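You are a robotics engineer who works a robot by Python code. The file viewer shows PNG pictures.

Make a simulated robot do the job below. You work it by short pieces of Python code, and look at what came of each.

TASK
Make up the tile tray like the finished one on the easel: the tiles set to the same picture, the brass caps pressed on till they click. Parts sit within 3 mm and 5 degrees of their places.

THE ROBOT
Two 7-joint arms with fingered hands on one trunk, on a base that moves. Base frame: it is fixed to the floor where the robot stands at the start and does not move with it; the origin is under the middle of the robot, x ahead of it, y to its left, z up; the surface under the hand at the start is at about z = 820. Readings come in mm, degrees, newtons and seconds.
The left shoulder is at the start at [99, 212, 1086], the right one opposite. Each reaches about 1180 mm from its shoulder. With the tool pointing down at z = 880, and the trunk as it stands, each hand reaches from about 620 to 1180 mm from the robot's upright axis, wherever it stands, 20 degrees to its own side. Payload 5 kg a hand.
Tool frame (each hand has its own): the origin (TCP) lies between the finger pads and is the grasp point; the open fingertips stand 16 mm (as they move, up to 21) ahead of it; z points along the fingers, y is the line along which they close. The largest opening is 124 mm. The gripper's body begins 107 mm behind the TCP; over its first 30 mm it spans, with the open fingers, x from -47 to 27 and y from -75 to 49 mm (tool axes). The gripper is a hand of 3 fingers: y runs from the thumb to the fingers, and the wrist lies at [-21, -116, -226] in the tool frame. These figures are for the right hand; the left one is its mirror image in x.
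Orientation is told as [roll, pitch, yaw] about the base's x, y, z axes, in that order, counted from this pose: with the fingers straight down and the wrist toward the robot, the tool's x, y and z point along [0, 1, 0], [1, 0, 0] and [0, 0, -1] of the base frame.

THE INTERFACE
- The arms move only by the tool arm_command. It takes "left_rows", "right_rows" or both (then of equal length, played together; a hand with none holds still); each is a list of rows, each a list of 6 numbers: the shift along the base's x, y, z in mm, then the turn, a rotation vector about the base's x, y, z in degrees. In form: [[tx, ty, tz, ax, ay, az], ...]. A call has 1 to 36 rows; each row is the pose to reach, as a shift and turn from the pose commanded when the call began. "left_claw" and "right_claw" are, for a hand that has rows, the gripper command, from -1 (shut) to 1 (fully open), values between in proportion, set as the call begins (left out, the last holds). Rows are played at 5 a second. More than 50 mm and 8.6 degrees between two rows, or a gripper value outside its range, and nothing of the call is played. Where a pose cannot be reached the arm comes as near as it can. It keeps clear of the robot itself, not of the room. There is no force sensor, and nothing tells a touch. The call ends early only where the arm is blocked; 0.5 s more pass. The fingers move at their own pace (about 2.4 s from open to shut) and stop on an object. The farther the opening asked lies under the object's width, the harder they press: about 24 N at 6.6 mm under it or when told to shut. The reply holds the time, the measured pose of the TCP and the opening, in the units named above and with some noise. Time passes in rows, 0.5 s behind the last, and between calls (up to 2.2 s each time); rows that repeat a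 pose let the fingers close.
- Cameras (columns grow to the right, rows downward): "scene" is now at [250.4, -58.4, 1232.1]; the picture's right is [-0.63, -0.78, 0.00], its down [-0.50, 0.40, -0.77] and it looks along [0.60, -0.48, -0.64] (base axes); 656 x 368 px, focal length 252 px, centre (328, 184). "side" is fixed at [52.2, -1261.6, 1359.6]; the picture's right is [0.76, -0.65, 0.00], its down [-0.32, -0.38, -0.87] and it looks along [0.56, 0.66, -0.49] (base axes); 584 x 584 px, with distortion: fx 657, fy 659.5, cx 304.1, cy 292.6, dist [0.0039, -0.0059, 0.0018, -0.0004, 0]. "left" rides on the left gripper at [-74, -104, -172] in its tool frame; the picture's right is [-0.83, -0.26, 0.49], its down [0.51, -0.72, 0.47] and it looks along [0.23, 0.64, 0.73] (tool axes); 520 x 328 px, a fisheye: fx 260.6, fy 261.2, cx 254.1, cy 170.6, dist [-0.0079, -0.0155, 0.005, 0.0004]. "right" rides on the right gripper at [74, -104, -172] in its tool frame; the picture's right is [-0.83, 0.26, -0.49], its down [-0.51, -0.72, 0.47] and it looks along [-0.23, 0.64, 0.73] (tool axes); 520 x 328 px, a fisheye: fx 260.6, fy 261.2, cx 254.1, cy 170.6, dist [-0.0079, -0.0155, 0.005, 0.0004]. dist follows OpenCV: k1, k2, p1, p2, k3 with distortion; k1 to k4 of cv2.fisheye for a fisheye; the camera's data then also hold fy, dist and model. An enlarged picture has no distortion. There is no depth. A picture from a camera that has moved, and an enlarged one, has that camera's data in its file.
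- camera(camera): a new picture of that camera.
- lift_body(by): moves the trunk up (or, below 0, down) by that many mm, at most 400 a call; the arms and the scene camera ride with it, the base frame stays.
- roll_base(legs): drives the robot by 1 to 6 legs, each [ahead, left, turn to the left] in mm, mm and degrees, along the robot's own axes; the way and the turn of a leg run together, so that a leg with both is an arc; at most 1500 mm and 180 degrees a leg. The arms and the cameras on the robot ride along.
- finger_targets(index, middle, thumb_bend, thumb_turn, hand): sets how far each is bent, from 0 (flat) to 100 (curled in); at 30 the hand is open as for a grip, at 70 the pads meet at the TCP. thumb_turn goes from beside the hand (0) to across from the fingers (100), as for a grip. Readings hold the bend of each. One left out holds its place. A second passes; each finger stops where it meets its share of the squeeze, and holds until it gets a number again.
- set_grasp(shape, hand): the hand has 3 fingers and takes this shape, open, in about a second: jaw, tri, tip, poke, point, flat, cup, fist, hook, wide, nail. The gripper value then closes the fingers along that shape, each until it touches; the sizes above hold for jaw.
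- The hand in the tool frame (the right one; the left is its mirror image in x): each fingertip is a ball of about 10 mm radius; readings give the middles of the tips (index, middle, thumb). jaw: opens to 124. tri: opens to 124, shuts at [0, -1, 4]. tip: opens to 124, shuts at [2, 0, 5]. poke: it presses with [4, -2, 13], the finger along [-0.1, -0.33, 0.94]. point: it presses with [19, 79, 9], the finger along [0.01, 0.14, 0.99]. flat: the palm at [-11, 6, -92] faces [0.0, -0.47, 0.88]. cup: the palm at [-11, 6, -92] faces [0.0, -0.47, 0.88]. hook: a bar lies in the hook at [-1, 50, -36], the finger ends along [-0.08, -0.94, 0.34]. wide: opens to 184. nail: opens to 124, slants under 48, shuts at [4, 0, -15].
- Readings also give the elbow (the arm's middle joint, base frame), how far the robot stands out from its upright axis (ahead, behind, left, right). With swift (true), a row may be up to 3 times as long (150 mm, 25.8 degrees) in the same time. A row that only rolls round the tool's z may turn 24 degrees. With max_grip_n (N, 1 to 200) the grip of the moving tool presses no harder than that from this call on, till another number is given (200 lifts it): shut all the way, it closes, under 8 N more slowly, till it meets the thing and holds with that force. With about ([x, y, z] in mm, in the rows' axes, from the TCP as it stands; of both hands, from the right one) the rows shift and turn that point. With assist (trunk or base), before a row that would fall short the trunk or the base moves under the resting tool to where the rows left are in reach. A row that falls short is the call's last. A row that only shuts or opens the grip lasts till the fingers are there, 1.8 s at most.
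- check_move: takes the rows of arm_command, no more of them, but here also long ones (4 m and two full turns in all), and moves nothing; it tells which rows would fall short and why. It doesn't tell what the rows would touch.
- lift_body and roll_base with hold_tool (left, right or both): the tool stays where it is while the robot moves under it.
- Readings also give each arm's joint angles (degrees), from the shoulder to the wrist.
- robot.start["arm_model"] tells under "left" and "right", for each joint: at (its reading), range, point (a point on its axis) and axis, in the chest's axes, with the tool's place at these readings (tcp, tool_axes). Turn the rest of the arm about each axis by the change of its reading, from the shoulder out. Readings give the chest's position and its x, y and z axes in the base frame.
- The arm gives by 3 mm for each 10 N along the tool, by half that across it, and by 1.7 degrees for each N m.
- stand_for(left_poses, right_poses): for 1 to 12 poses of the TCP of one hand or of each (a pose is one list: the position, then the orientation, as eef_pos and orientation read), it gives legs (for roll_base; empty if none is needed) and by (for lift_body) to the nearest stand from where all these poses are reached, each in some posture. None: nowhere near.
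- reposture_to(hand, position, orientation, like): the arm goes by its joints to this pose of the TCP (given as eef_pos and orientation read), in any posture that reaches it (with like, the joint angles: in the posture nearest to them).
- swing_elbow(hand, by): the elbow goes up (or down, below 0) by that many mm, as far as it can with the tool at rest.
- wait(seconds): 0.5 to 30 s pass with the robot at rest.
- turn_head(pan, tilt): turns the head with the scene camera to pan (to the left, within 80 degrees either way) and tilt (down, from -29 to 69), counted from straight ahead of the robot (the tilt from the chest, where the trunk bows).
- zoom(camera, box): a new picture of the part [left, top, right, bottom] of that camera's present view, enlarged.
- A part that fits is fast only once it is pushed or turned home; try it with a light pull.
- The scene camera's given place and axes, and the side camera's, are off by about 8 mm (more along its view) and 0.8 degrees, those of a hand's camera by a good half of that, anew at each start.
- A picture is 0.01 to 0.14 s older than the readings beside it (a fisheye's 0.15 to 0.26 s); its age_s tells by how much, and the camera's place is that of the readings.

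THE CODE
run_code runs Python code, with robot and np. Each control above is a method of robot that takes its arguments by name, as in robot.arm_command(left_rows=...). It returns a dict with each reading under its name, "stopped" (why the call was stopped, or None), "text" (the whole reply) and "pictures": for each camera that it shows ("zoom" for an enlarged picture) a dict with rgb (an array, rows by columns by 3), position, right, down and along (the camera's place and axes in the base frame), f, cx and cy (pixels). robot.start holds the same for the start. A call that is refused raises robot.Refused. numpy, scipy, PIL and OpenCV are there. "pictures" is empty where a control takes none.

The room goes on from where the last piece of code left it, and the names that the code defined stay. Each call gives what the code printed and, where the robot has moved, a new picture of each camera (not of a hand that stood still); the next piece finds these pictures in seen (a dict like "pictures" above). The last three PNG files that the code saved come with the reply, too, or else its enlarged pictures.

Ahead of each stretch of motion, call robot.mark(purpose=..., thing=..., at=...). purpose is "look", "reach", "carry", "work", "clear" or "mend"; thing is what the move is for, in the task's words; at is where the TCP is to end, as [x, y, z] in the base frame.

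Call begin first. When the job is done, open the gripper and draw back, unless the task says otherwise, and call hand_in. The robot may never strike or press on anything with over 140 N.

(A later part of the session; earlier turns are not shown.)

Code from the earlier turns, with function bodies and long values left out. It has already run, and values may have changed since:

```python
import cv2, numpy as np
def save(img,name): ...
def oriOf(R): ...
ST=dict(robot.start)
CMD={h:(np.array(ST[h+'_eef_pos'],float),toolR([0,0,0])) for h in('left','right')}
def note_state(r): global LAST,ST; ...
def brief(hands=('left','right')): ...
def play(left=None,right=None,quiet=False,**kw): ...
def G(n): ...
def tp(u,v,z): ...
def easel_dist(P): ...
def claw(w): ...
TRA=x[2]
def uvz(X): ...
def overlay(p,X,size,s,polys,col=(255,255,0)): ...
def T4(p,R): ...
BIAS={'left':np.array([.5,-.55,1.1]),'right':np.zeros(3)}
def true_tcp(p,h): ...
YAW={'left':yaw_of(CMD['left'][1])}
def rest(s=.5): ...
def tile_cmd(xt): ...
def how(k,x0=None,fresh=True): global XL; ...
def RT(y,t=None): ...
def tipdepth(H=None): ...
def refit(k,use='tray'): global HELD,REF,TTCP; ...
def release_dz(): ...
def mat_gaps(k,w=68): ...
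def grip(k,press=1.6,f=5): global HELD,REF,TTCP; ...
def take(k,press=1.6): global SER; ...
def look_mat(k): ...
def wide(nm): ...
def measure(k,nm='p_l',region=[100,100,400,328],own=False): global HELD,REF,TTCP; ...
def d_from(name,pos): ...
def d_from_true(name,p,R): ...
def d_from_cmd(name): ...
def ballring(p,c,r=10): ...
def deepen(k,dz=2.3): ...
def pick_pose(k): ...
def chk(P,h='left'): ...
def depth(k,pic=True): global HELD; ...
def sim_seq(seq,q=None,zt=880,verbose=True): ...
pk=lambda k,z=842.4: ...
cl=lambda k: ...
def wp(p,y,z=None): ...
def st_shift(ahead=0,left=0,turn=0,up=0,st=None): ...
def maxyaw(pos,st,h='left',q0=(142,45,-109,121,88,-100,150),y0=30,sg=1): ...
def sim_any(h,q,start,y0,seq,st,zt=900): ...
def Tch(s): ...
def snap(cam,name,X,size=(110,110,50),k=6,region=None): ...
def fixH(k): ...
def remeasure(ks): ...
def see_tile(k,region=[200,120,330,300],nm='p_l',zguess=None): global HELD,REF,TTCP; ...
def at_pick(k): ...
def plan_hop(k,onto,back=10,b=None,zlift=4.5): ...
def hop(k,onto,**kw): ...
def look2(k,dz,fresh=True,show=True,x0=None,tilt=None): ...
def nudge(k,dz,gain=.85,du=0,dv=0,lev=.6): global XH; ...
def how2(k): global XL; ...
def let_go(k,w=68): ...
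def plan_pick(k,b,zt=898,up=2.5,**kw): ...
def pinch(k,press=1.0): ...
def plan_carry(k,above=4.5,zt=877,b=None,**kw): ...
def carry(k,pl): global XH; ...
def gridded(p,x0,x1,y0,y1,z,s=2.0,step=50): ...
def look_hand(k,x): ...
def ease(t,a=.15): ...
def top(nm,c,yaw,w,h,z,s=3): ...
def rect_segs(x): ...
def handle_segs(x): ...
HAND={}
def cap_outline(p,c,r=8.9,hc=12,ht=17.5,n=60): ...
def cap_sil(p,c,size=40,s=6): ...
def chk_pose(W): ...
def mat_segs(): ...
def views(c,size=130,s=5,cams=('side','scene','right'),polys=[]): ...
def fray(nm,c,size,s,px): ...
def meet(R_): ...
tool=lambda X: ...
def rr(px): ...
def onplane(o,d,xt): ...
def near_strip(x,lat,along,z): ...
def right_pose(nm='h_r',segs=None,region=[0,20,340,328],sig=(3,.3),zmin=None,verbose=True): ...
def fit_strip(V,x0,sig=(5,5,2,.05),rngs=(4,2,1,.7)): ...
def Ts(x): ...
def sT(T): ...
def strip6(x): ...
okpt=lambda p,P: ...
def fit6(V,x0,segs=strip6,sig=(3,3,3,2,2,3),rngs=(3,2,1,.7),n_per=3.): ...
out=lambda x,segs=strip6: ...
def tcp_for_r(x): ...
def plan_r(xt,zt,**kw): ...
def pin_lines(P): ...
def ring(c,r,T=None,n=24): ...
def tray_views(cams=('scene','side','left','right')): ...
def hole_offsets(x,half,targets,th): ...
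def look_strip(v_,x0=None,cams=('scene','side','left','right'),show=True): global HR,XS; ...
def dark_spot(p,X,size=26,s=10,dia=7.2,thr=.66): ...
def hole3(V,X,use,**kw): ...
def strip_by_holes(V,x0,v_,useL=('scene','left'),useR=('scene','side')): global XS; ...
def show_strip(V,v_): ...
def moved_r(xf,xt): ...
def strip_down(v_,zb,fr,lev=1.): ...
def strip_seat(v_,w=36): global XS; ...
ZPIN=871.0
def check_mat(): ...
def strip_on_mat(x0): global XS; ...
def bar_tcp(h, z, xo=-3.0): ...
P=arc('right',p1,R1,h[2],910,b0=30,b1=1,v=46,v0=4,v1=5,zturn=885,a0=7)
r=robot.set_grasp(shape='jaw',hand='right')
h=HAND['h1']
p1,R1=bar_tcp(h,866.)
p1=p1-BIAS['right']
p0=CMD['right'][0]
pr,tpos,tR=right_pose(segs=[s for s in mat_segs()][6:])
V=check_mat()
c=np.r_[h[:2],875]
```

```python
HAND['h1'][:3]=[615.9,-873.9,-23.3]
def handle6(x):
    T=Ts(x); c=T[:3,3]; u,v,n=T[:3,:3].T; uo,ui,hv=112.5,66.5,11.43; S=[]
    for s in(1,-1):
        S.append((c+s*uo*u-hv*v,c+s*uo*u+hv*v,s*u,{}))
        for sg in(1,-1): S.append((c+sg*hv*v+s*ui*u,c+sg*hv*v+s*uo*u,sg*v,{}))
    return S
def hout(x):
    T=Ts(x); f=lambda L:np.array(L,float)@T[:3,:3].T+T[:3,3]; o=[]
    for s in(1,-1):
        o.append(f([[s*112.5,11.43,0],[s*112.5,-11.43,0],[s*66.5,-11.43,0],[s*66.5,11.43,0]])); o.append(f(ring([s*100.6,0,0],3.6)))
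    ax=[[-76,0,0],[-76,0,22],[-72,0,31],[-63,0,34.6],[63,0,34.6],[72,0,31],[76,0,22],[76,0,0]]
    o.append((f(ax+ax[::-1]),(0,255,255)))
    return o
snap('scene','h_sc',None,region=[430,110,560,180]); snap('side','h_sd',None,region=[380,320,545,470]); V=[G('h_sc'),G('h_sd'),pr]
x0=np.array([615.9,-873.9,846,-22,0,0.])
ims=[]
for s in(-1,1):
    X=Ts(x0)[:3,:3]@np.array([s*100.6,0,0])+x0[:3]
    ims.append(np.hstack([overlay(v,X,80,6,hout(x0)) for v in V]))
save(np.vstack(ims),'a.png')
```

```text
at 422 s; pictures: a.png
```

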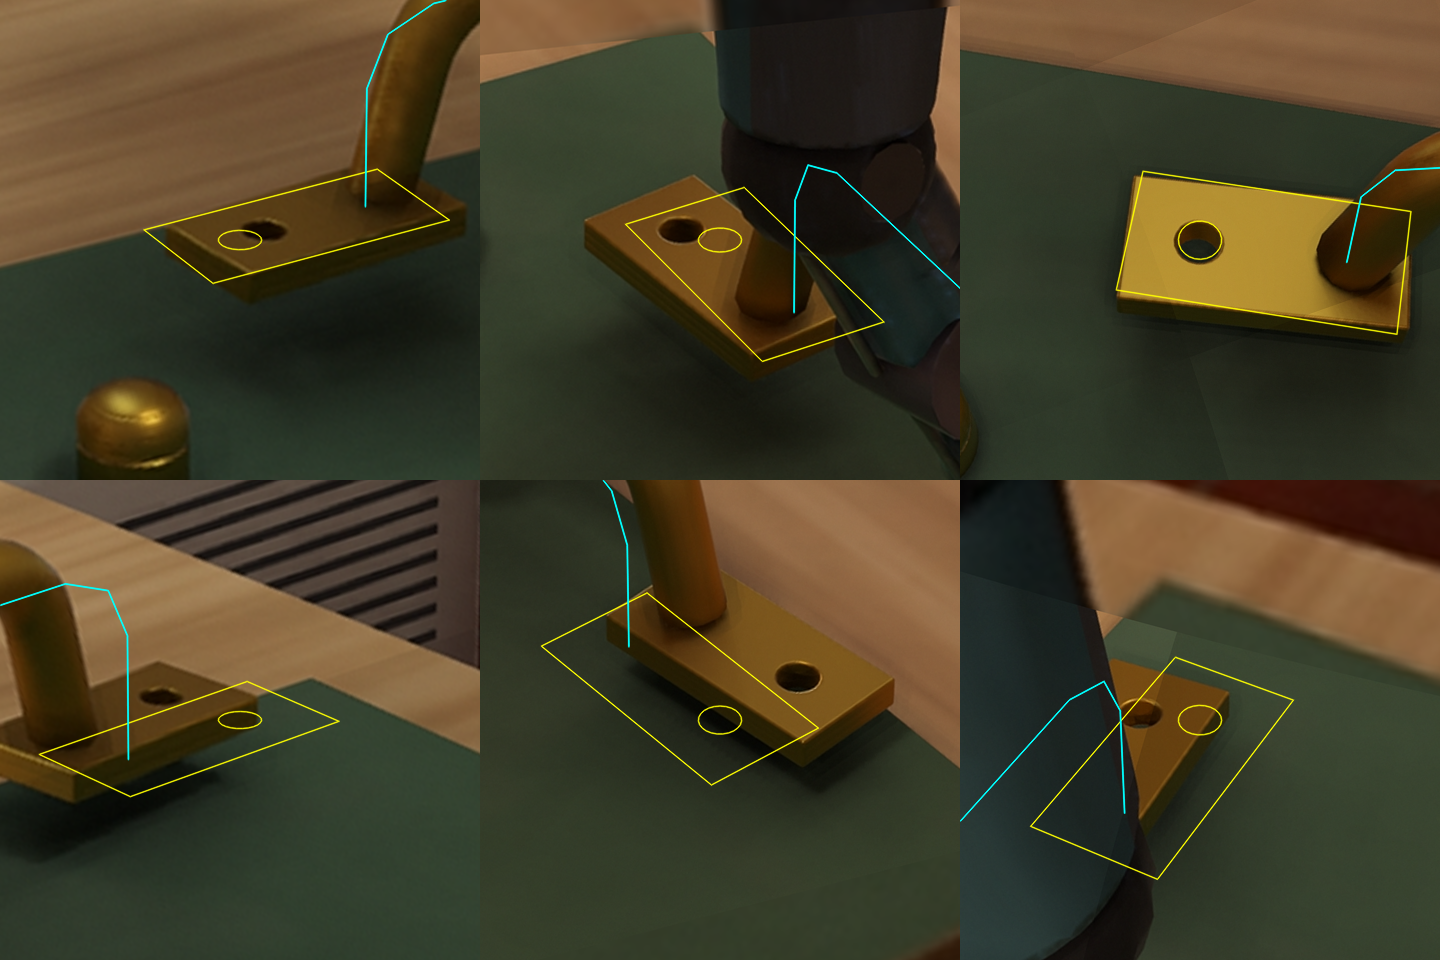

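```python
def px_hole(V,x0,s,pts,size=80,sc=6):
    X=Ts(x0)[:3,:3]@np.array([s*100.6,0,0])+x0[:3]
    return meet([fray(v['name'],X,size,sc,p) for v,p in zip(V,pts) if p])
A,ea=px_hole(V,x0,-1,[(264,230),(201,230),(239,243)]); B,eb=px_hole(V,x0,1,[(160,216),(318,197),(180,233)])
print(A,ea,B,eb,np.linalg.norm(B-A))
def x_from(A,B,roll=0):
    d=B-A; return np.r_[(A+B)/2,np.degrees(np.arctan2(d[1],d[0]))+90,np.degrees(np.arcsin(d[2]/np.linalg.norm(d))),roll]
for r0 in(0,6,-6):
    XH,info=fit6(V,x_from(A,B,r0),segs=handle6,sig=(1,1,1,.5,.5,10),rngs=(2,1.2,.8),n_per=1.5); print(XH.round(2),info['ok'],info['n'],info['sd'].round(2))
def show_handle(V,x,size=70,sc=6,pins=None):
    ims=[]
    for i,s in enumerate((-1,1)):
        X=Ts(x)[:3,:3]@np.array([s*98,0,0])+x[:3]
        ex=[(pl,(255,0,255)) for pl in pin_lines(pins[i])] if pins is not None else []
        ims.append(np.hstack([overlay(v,X,size,sc,hout(x)+ex) for v in V]))
    save(np.vstack(ims),'a.png')
XH,info=fit6(V,x_from(A,B,0),segs=handle6,sig=(1,1,1,.5,.5,10),rngs=(2,1.2,.8),n_per=1.5)
show_handle(V,XH)
```

```text
[ 648.   -778.92  850.84] [0.91, 1.68, 2.38] [ 592.74 -971.58  844.89] [2.44, 2.6, 4.41] 200.5158129307311
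[ 621.   -875.29  847.69  -14.74   -1.66    0.58] 296 319 [0.05 0.05 0.04 0.03 0.02 0.13]
[ 620.29 -875.76  847.79  -16.55   -1.53    9.25] 158 240 [0.08 0.07 0.06 0.04 0.03 0.24]
[ 621.66 -875.64  847.33  -15.24   -1.73   -2.08] 159 191 [0.08 0.08 0.06 0.05 0.03 0.23]
at 422 s; pictures: a.png
```

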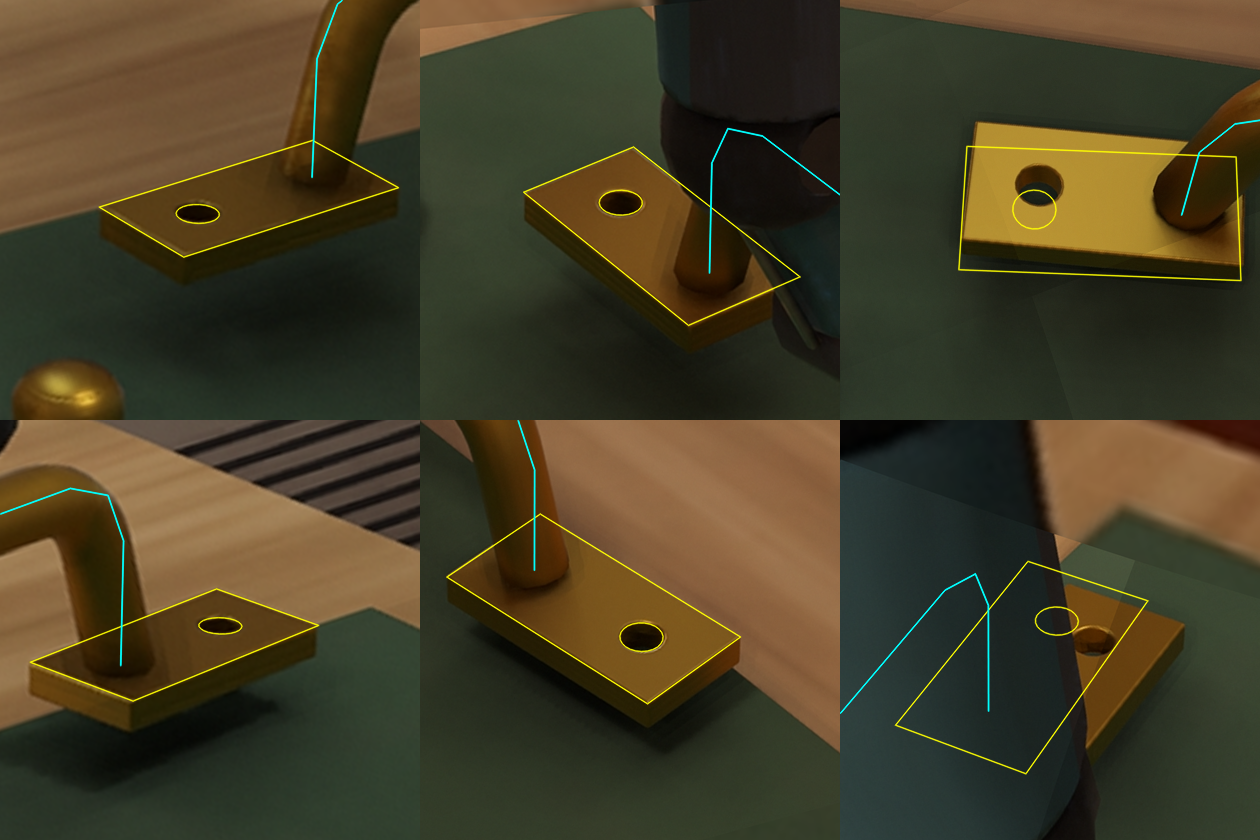

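```python
pr,tpos,tR=right_pose(segs=[s for s in mat_segs()][6:],sig=(1.,.15))
snap('scene','h_sc',None,region=[430,110,560,180]); snap('side','h_sd',None,region=[380,320,545,470]); V=[G('h_sc'),G('h_sd'),pr]
XH,info=fit6(V[:2],XH,segs=handle6,sig=(3,3,3,2,2,5),rngs=(3,2,1.2,.8),n_per=1.5); print(XH.round(2),info['ok'],info['n'])
show_handle(V,XH)
r=robot.camera(camera='side'); print({k:r[k] for k in r if k.startswith('right_f') or 'width' in k or 'open' in k})
c=np.r_[h[:2],875]; save(np.hstack(views(c,110,6,cams=('side','scene'))+[overlay(pr,c,110,6,[])]),'b.png')
```

```text
h_r d [ 0.48  0.19  0.41 -0.    0.07 -0.1 ] rim [ 0  0  0  0  0  0 56  0] div 47 of 47 feats 0
true tcp [ 617.02 -872.05  866.01] -cmd [ 0.76 -0.02 -1.19] [ -0.12  -0.01 -23.28]
[ 620.93 -875.22  847.74  -14.69   -1.68    0.58] 278 279
{}
at 422 s; pictures: a.png, b.png
```

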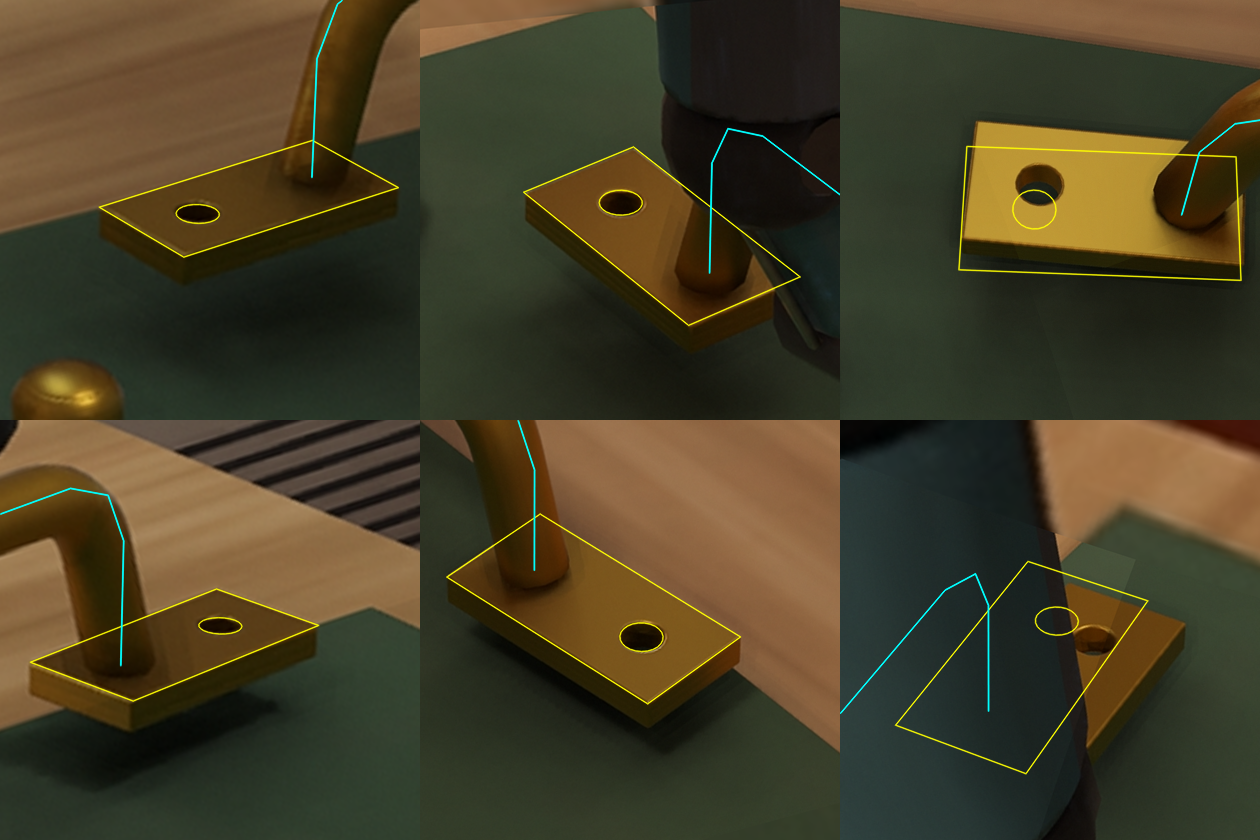

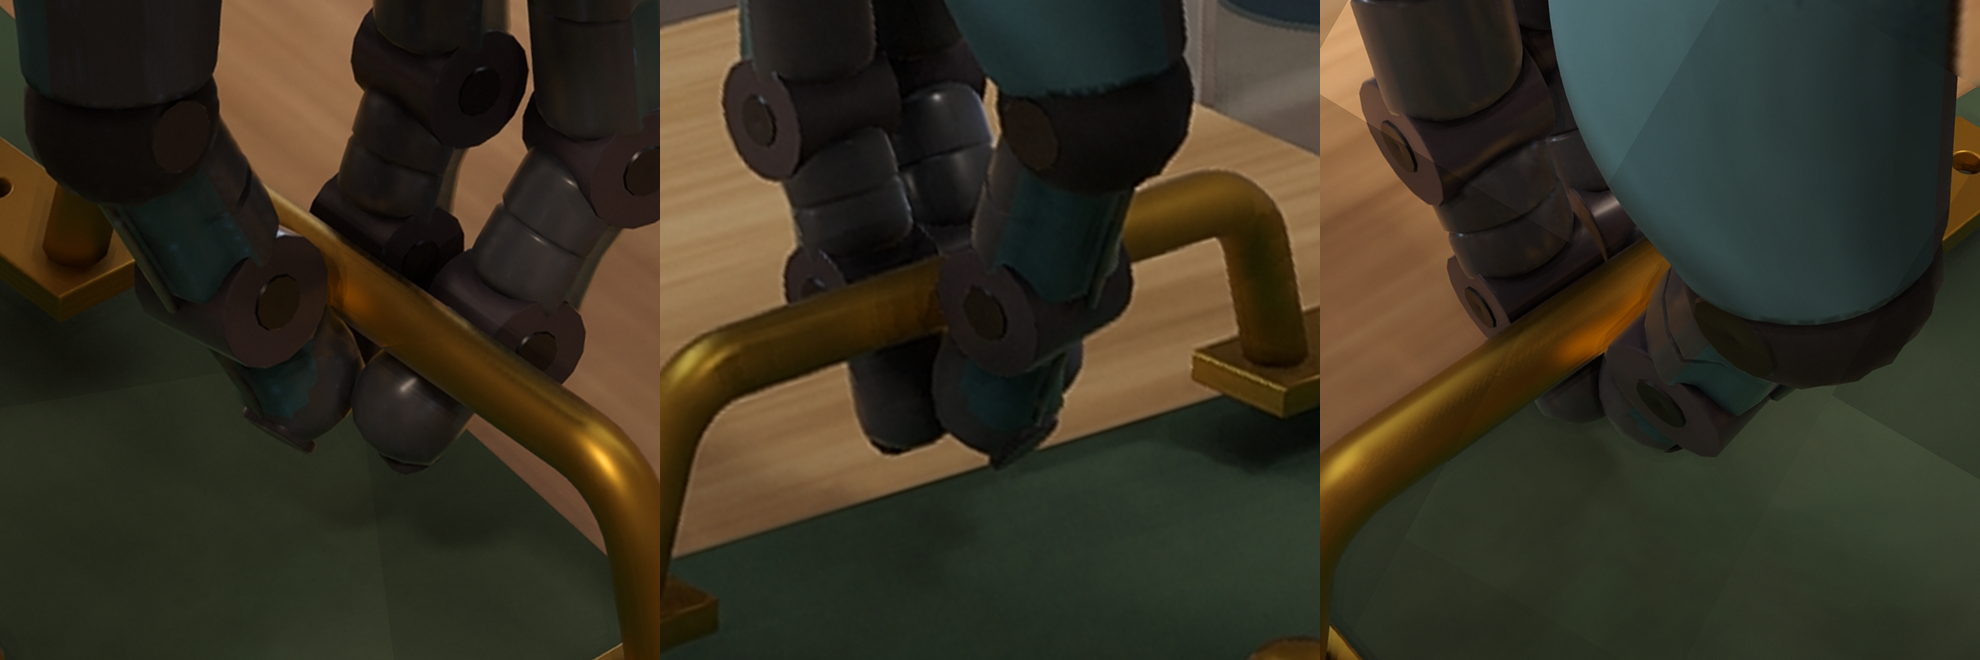

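```python
p,R=CMD['right']
robot.mark(purpose='carry',thing='brass handle',at=(p+[0,0,22]).round().tolist())
play(right=[(p+[0,0,z],R) for z in (2,6,12,17,20.5,22)]); rest(); print(ST['right_fingertips'])
pr,tpos,tR=right_pose(segs=[s for s in mat_segs()][6:],sig=(1.,.15))
snap('scene','h_sc',None,region=[430,110,560,180]); snap('side','h_sd',None,region=[380,300,555,470]); V=[G('h_sc'),G('h_sd'),pr]
def handle_search(V,x0,dy=(-6,-4,-2,0,2,4,6),ds=(-2,0,2)):
    best=None
    for a in dy:
        for b in ds:
            try: x,info=fit6(V,x0+[0,0,0,a,b,0],segs=handle6,sig=(3,3,3,2,2,5),rngs=(3,2,1.2,.8),n_per=2.5)
            except Exception as e: continue
            if best is None or info['ok']>best[1]['ok']: best=(x,info)
    x,info=fit6(V,best[0],segs=handle6,sig=(3,3,3,2,2,5),rngs=(1.2,.8),n_per=1.5); print(x.round(2),info['ok'],'/',info['n'],info['cnt'].sum(1)); return x
XH=handle_search(V,XH+[0,0,22,0,0,0],dy=(-4,-2,0,2,4),ds=(-2,0,2))
show_handle(V,XH)
HR=np.linalg.inv(T4(tpos,tR))@Ts(XH); print(HR.round(3))
```

```text
t=424.1 right pos [618.9, -870.3, 889.0] ori [-0.4, -0.3, -23.4] w 0.1 | err [ 2.6  1.7 -0.2] [-0.5 -0.1 -0.1] q [-37, 106, 70, 84, 78, -54, 28]
[[7.9, 5.6, 3.7], [-14.7, 4.1, 3.0], [-1.4, -5.3, 2.3]]
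  h_r d [ 0.28 -0.12  0.6   0.03  0.1  -0.08] rim [ 0  0  0  0  0  0 52 24] div 53 of 53 feats 0
true tcp [ 617.52 -872.    888.  ] -cmd [ 1.25  0.04 -1.2 ] [ -0.11  -0.05 -23.29]
[ 622.46 -876.46  869.13  -14.95    0.44    2.94] 319 / 322 [122 124  73]
[[-0.99  0.14 -0.   -2.11]
 [ 0.14  0.99 -0.05  6.29]
 [-0.01 -0.05 -1.   18.88]
 [ 0.    0.    0.    1.  ]]
at 425 s; pictures: scene, right, side, a.png
```

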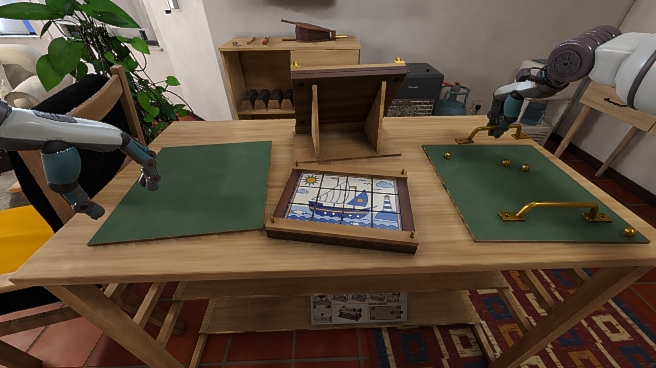

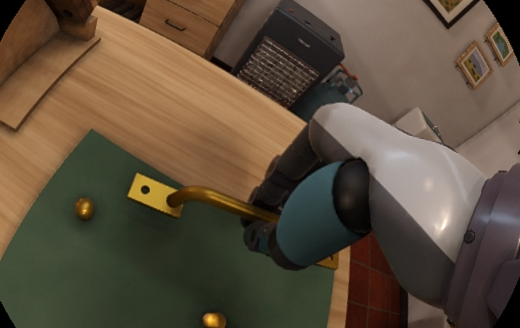

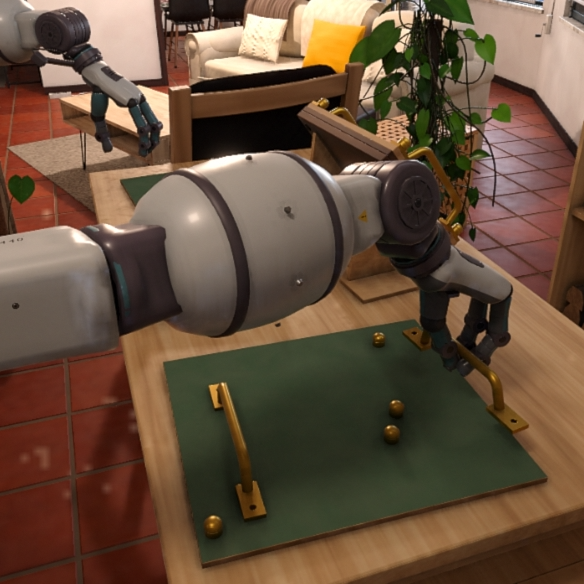

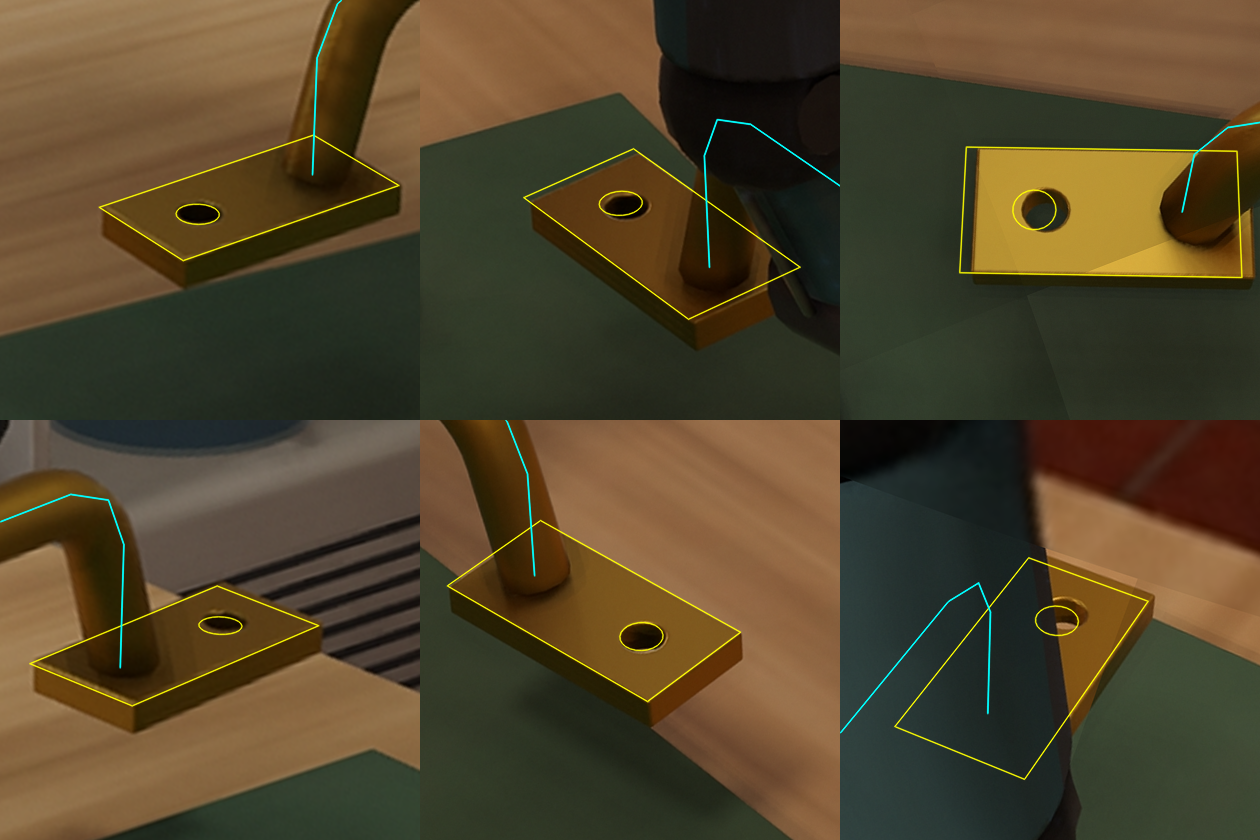

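```python
def handle_by_holes(V,x0,use=(('scene','side','right','left'),)*2,**kw):
    T=Ts(x0); H=[hole3(V,T[:3,:3]@np.array([s*100.6,0,0])+T[:3,3],u,**kw)[0] for s,u in zip((-1,1),use)]
    if H[0] is None or H[1] is None: return None
    x=x_from(H[0],H[1],x0[5]); print('length',np.linalg.norm(H[1]-H[0]).round(2),x.round(2)); return x
xh=handle_by_holes(V,XH,use=(('scene','side','right'),('scene','side')))
XH,info=fit6(V,xh,segs=handle6,sig=(.5,.5,.5,.3,.3,5),rngs=(1.2,.8),n_per=1.5); print(XH.round(2),info['ok'],info['n'])
HR=np.linalg.inv(T4(tpos,tR))@Ts(XH); print(HR.round(3))
def carried_clear(P):
    L=np.array([[s*a,b,z,1] for s in(-1,1) for a in(112.5,76) for b in(-11.4,11.4) for z in(-6.2,0)]+[[s*70,0,40,1] for s in(-1,1)])
    d=[easel_dist((T4(p,R)@HR@L.T).T[:,:3]).min() for p,R in P]; return np.round(d)
xt=np.r_[tp(-134.3,0,0)[:2],ZPIN+8+6.2,TRA+90,0,XH[5]*.5]
BIAS['right']=np.array([1.2,1.2,-1.4])
P,y=plan_r(xt,918,via=tp(250,0,0)[:2],b0=14,b1=14,zturn=900,v=34,w=5.5,aw=1.2,at=5); chk(P,'right'); print(carried_clear(P))
for p,R in P: print(uvz(p).round(0),oriOf(R).round(1))
```

```text
hole [313.   274.86 867.93] [0.51, 0.23, 0.62] [('scene', 0.81, 1.06, 0.9), ('side', 0.79, 1.01, 0.9), ('right', 0.69, 1.13, 1.0)]
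  hole [506.26 328.52 870.4 ] [0.06, 0.06] [('scene', 0.69, 1.01, 0.71), ('side', 0.73, 1.04, 0.9)]
length 200.59 [ 622.17 -877.46  869.16  -15.19    0.71    2.94]
[ 622.11 -877.18  869.25  -15.23    0.71    3.19] 306 337
[[-0.99  0.14  0.   -2.9 ]
 [ 0.14  0.99 -0.06  6.25]
 [-0.01 -0.06 -1.   18.76]
 [ 0.    0.    0.    1.  ]]
31 rows to [ 633.6 -259.6  905.5] [ 0.4  1.6 51.2] (array([-39.68, 137.14,  76.94, 107.69,  98.26, -48.49,   2.05]), 0.3, 133, 223, 4)
every row is in reach
[156. 158. 160. 157. 149. 142. 138. 141. 154. 174. 193. 215. 218. 211. 201. 186. 172. 160. 149. 138. 126. 113. 102.  91.  82.  76.  76.  76.  76.  72.  70.]
[408. 294. 894.] [  0.    0.  -23.3]
[408. 294. 903.] [  0.    0.  -23.3]
[407. 292. 913.] [  0.    0.  -23.1]
[403. 284. 918.] [  0.    0.  -22.5]
[396. 271. 918.] [  0.    0.  -21.4]
[387. 254. 918.] [  0.    0.1 -19.3]
[375. 233. 918.] [  0.    0.1 -16.6]
[362. 208. 918.] [  0.    0.2 -13.4]
[346. 179. 918.] [ 0.1  0.3 -9.7]
[331. 150. 918.] [ 0.1  0.4 -6. ]
[315. 121. 918.] [ 0.1  0.5 -2.3]
[299.  92. 918.] [0.1 0.5 1.4]
[281.  67. 918.] [0.1 0.6 4.8]
[261.  46. 918.] [0.2 0.7 8.1]
[238.  29. 918.] [ 0.2  0.8 11.3]
[213.  16. 918.] [ 0.2  0.8 14.4]
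[186.   6. 918.] [ 0.2  0.9 17.6]
[157.   1. 918.] [ 0.2  1.  21. ]
[125.  -1. 918.] [ 0.2  1.  24.6]
[ 92.  -2. 918.] [ 0.3  1.1 28.3]
[ 59.  -2. 918.] [ 0.3  1.2 32. ]
[ 26.  -2. 918.] [ 0.3  1.3 35.7]
[ -7.  -3. 918.] [ 0.3  1.4 39.4]
[-39.  -3. 918.] [ 0.3  1.4 42.9]
[-66.  -3. 918.] [ 0.3  1.5 46. ]
[-89.  -4. 918.] [ 0.4  1.6 48.5]
[-106.   -4.  918.] [ 0.4  1.6 50.2]
[-119.   -4.  918.] [ 0.4  1.6 50.9]
[-127.   -4.  914.] [ 0.4  1.6 51.2]
[-127.   -4.  909.] [ 0.4  1.6 51.2]
[-127.   -4.  906.] [ 0.4  1.6 51.2]
at 425 s; pictures: scene, side
```

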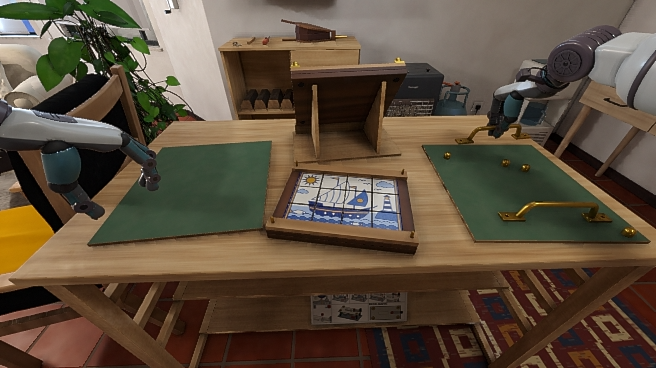

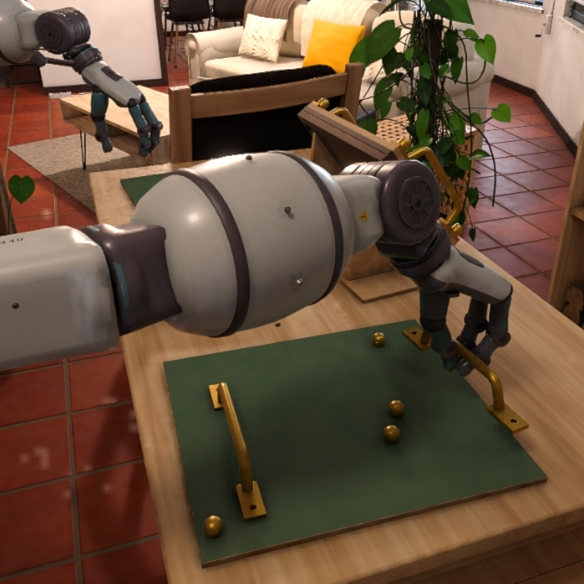

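```python
xt=np.r_[tp(-134.3,0,0)[:2],ZPIN+12+6.2,TRA+90,0,XH[5]*.5]
P,y=plan_r(xt,926,via=tp(250,0,0)[:2],b0=18,b1=14,zturn=904,v=34,w=5.5,aw=1.2,at=5)
robot.mark(purpose='carry',thing='brass handle',at=P[-1][0].round().tolist())
play(right=P); YAW['right']=y; rest(); print(ST['right_fingertips'])
V=tray_views(('scene','side','left','right'))
PL=[tp(-134.3,-100.6,ZPIN),tp(-134.3,100.6,ZPIN)]
show_handle(V,xt,size=80,sc=6,pins=PL)
```

```text
31 rows to [ 633.6 -259.6  909.5] [ 0.4  1.6 51.2] (array([-39.48, 137.13,  77.18, 107.65,  98.54, -48.81,   1.99]), 0.2, 133, 224, 5)
t=431.3 right pos [634.0, -257.8, 910.2] ori [0.1, 1.3, 51.2] w 0.1 | err [0.4 1.8 0.7] [ 0.1 -0.4 -0. ] q [-41, 137, 79, 108, 97, -50, 2]
[[7.9, 5.6, 3.7], [-14.7, 4.1, 3.0], [-1.4, -5.3, 2.3]]
  h_right d [ 0.04  0.14 -1.4  -0.11  0.05  0.01] rim [ 0  0 28 44  0  0 37  2] div 0 of 0 feats 83
at 432 s; pictures: scene, right, side, a.png
```

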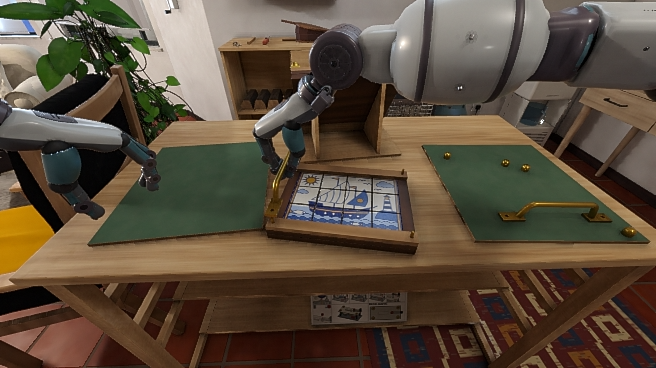

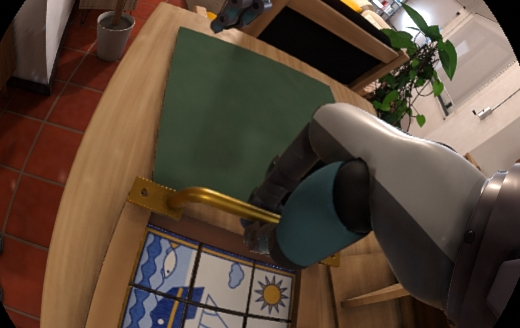

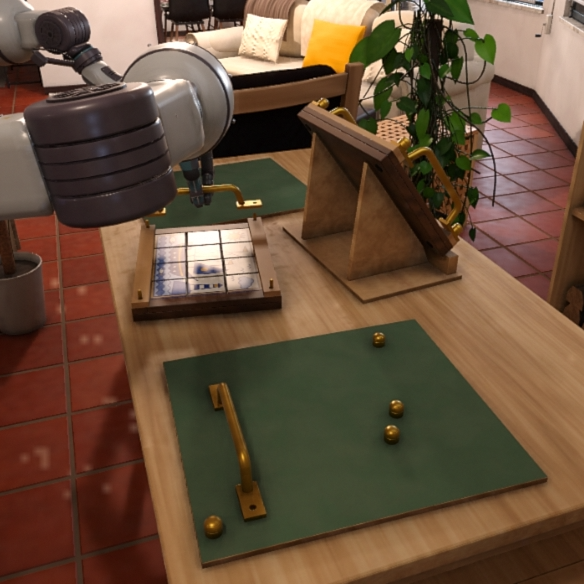

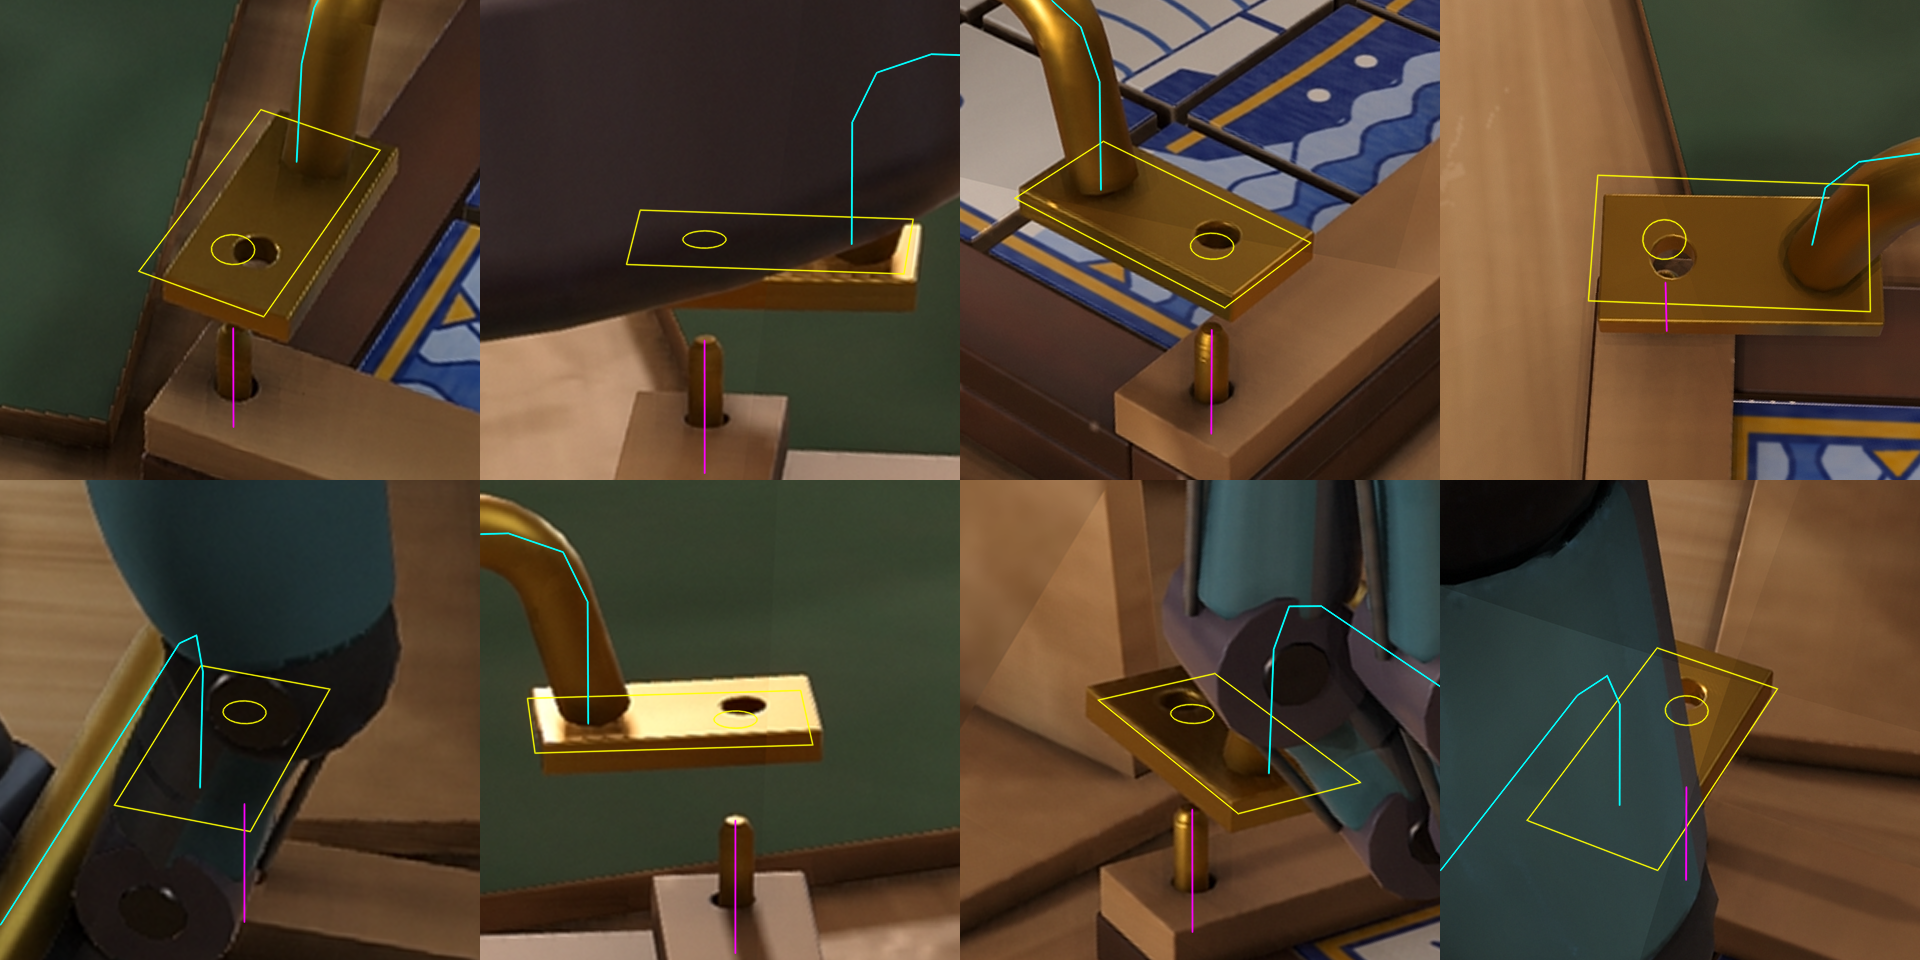

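```python
def px_hole(V,x0,s,pts,size=80,sc=6,a=98):
    X=Ts(x0)[:3,:3]@np.array([s*a,0,0])+x0[:3]
    return meet([fray(v['name'],X,size,sc,p) for v,p in zip(V,pts) if p])
A,ea=px_hole(V,xt,-1,[(256,250),None,(258,235),(233,256)]); B,eb=px_hole(V,xt,1,[None,(263,225),(219,220),(246,212)])
print(uvz(A),ea,uvz(B),eb,np.linalg.norm(B-A))
xh=x_from(A,B,xt[5])
XH,info=fit6(V,xh,segs=handle6,sig=(.7,.7,.7,.4,.4,5),rngs=(1.5,1.,.7),n_per=1.5); print(xh.round(2),XH.round(2),info['ok'],info['n'],info['cnt'].tolist())
print(hole_offsets(XH,100.6,PL,6.2))
show_handle(V,XH,size=60,sc=8,pins=PL)
tpos,tR=true_tcp(V[3],'right'); print(tpos-CMD['right'][0], (np.linalg.inv(T4(tpos,tR))@Ts(XH)).round(3))
```

```text
[-131.03  -99.05  888.95] [0.28, 0.29, 0.31] [-135.47  102.31  891.27] [0.3, 0.25, 0.28] 201.42566270561068
[ 641.4  -257.47  890.11   60.56    0.66    1.59] [ 641.25 -257.35  890.05   60.4     0.72    1.25] 339 372 [[1, 7, 11, 14, 12, 24], [15, 24, 30, 1, 2, 17], [13, 29, 3, 15, 30, 28], [0, 0, 0, 10, 29, 24]]
[array([ 2.83,  1.55, 11.58]), array([-1.06,  1.49, 14.12])]
[ 0.46  0.15 -0.46] [[-0.99  0.16  0.01 -4.37]
 [ 0.16  0.99 -0.05  6.75]
 [-0.02 -0.05 -1.   18.82]
 [ 0.    0.    0.    1.  ]]
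at 432 s; pictures: a.png
```

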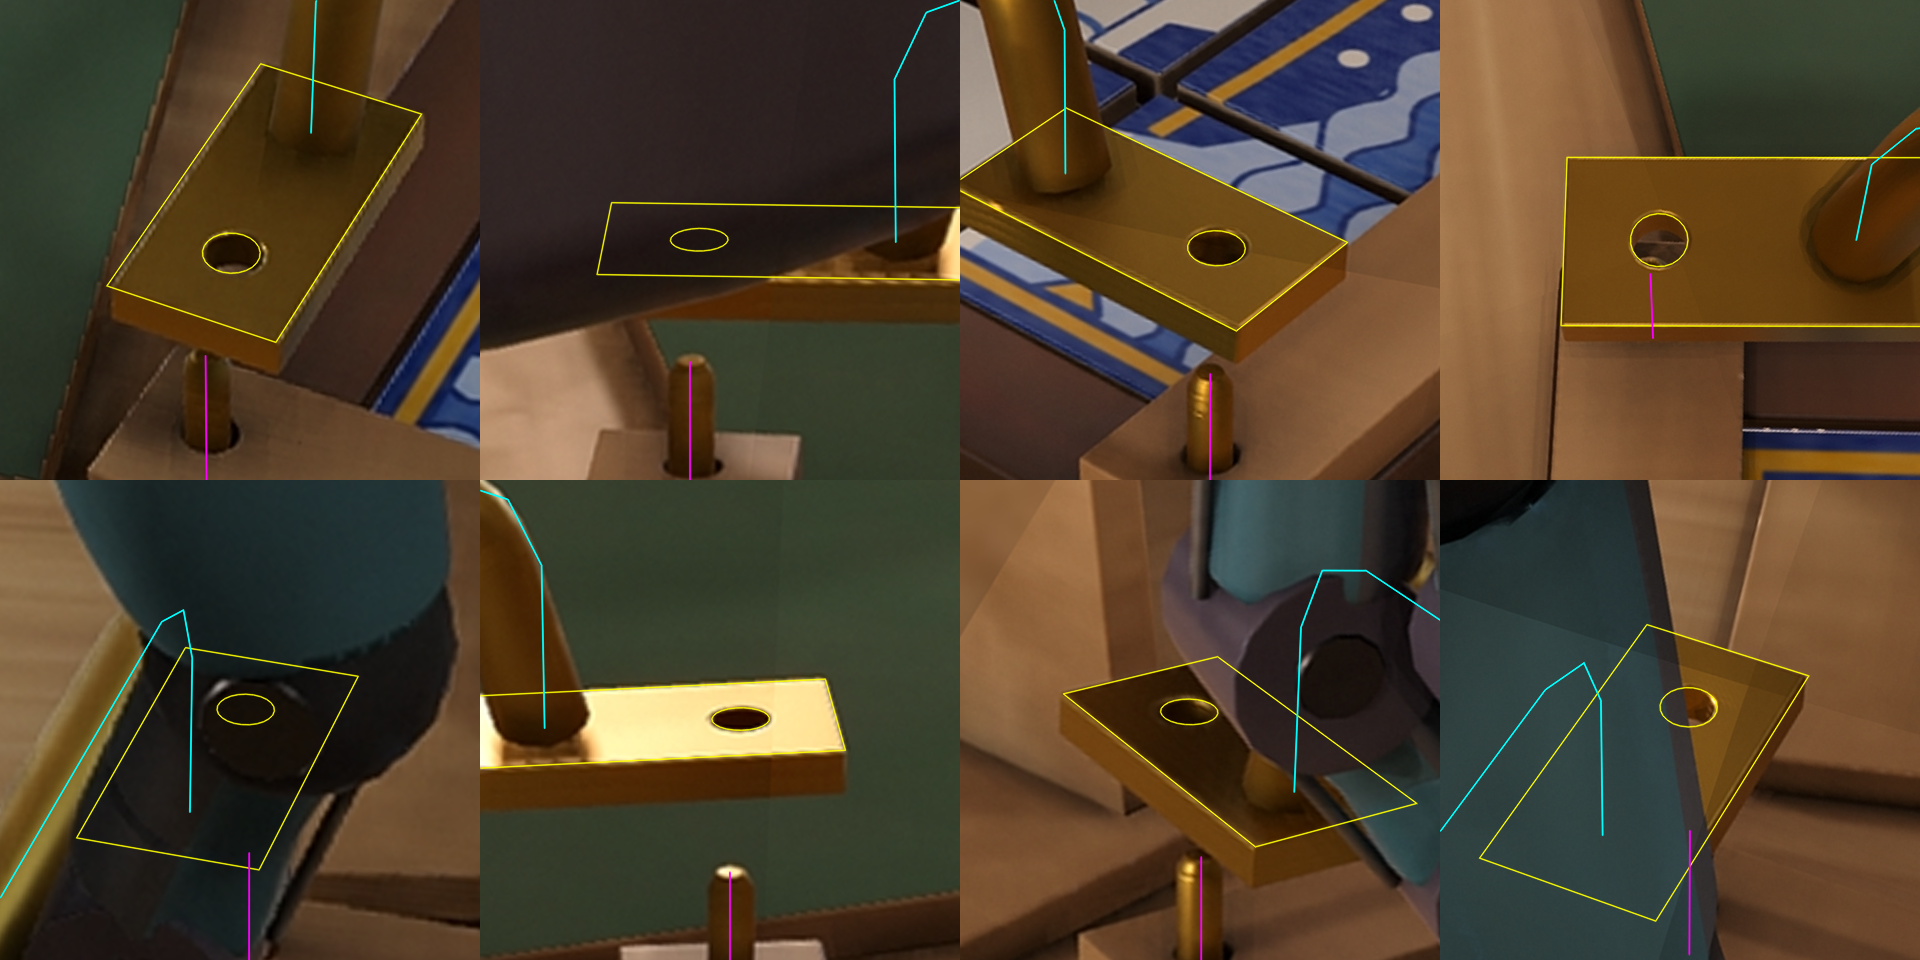

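```python
def handle_down(u_,zb,fr,pins,lev=1.,meas=True):
    global XH,V
    xt=np.r_[tp(u_,0,0)[:2],zb+6.2,TRA+90,XH[4]*(1-lev),XH[5]]; p,R=moved_r(XH,xt); d=XH[2]-xt[2]
    robot.mark(purpose='carry',thing='brass handle',at=p.round().tolist())
    play(right=[(p+[0,0,d*f],R) for f in fr]); rest(); print(ST['right_fingertips'])
    V=tray_views(('scene','side','left','right') if u_<0 else ('scene','side','right'))
    XH,info=fit6(V,xt,segs=handle6,sig=(1.5,1.5,2,1,1,3),rngs=(2.5,1.5,1.,.7),n_per=1.5); print(XH.round(2),info['ok'],info['n'],hole_offsets(XH,100.6,pins,6.2))
    show_handle(V,XH,size=60,sc=8,pins=pins)
handle_down(-134.3,ZPIN-3.5,(.9,.72,.56,.43,.32,.22,.11,0),PL)
```

```text
t=433.8 right pos [634.9, -255.2, 892.4] ori [0.6, 1.6, 50.1] w 0.1 | err [ 1.9  2.8 -0.9] [-0.2 -0.5 -0. ] q [-42, 137, 78, 108, 96, -48, 4]
[[7.9, 5.6, 3.7], [-14.7, 4.1, 3.0], [-1.4, -5.3, 2.3]]
  h_right d [ 0.27  0.16 -1.09 -0.1   0.08 -0.19] rim [ 0  0 22 41  0  0 35  0] div 0 of 0 feats 66
[ 641.21 -255.95  873.67   59.22    0.14    1.26] 340 355 [array([-0.43,  0.71, -3.77]), array([-0.17,  0.71, -3.28])]
at 434 s; pictures: scene, right, side, a.png
```

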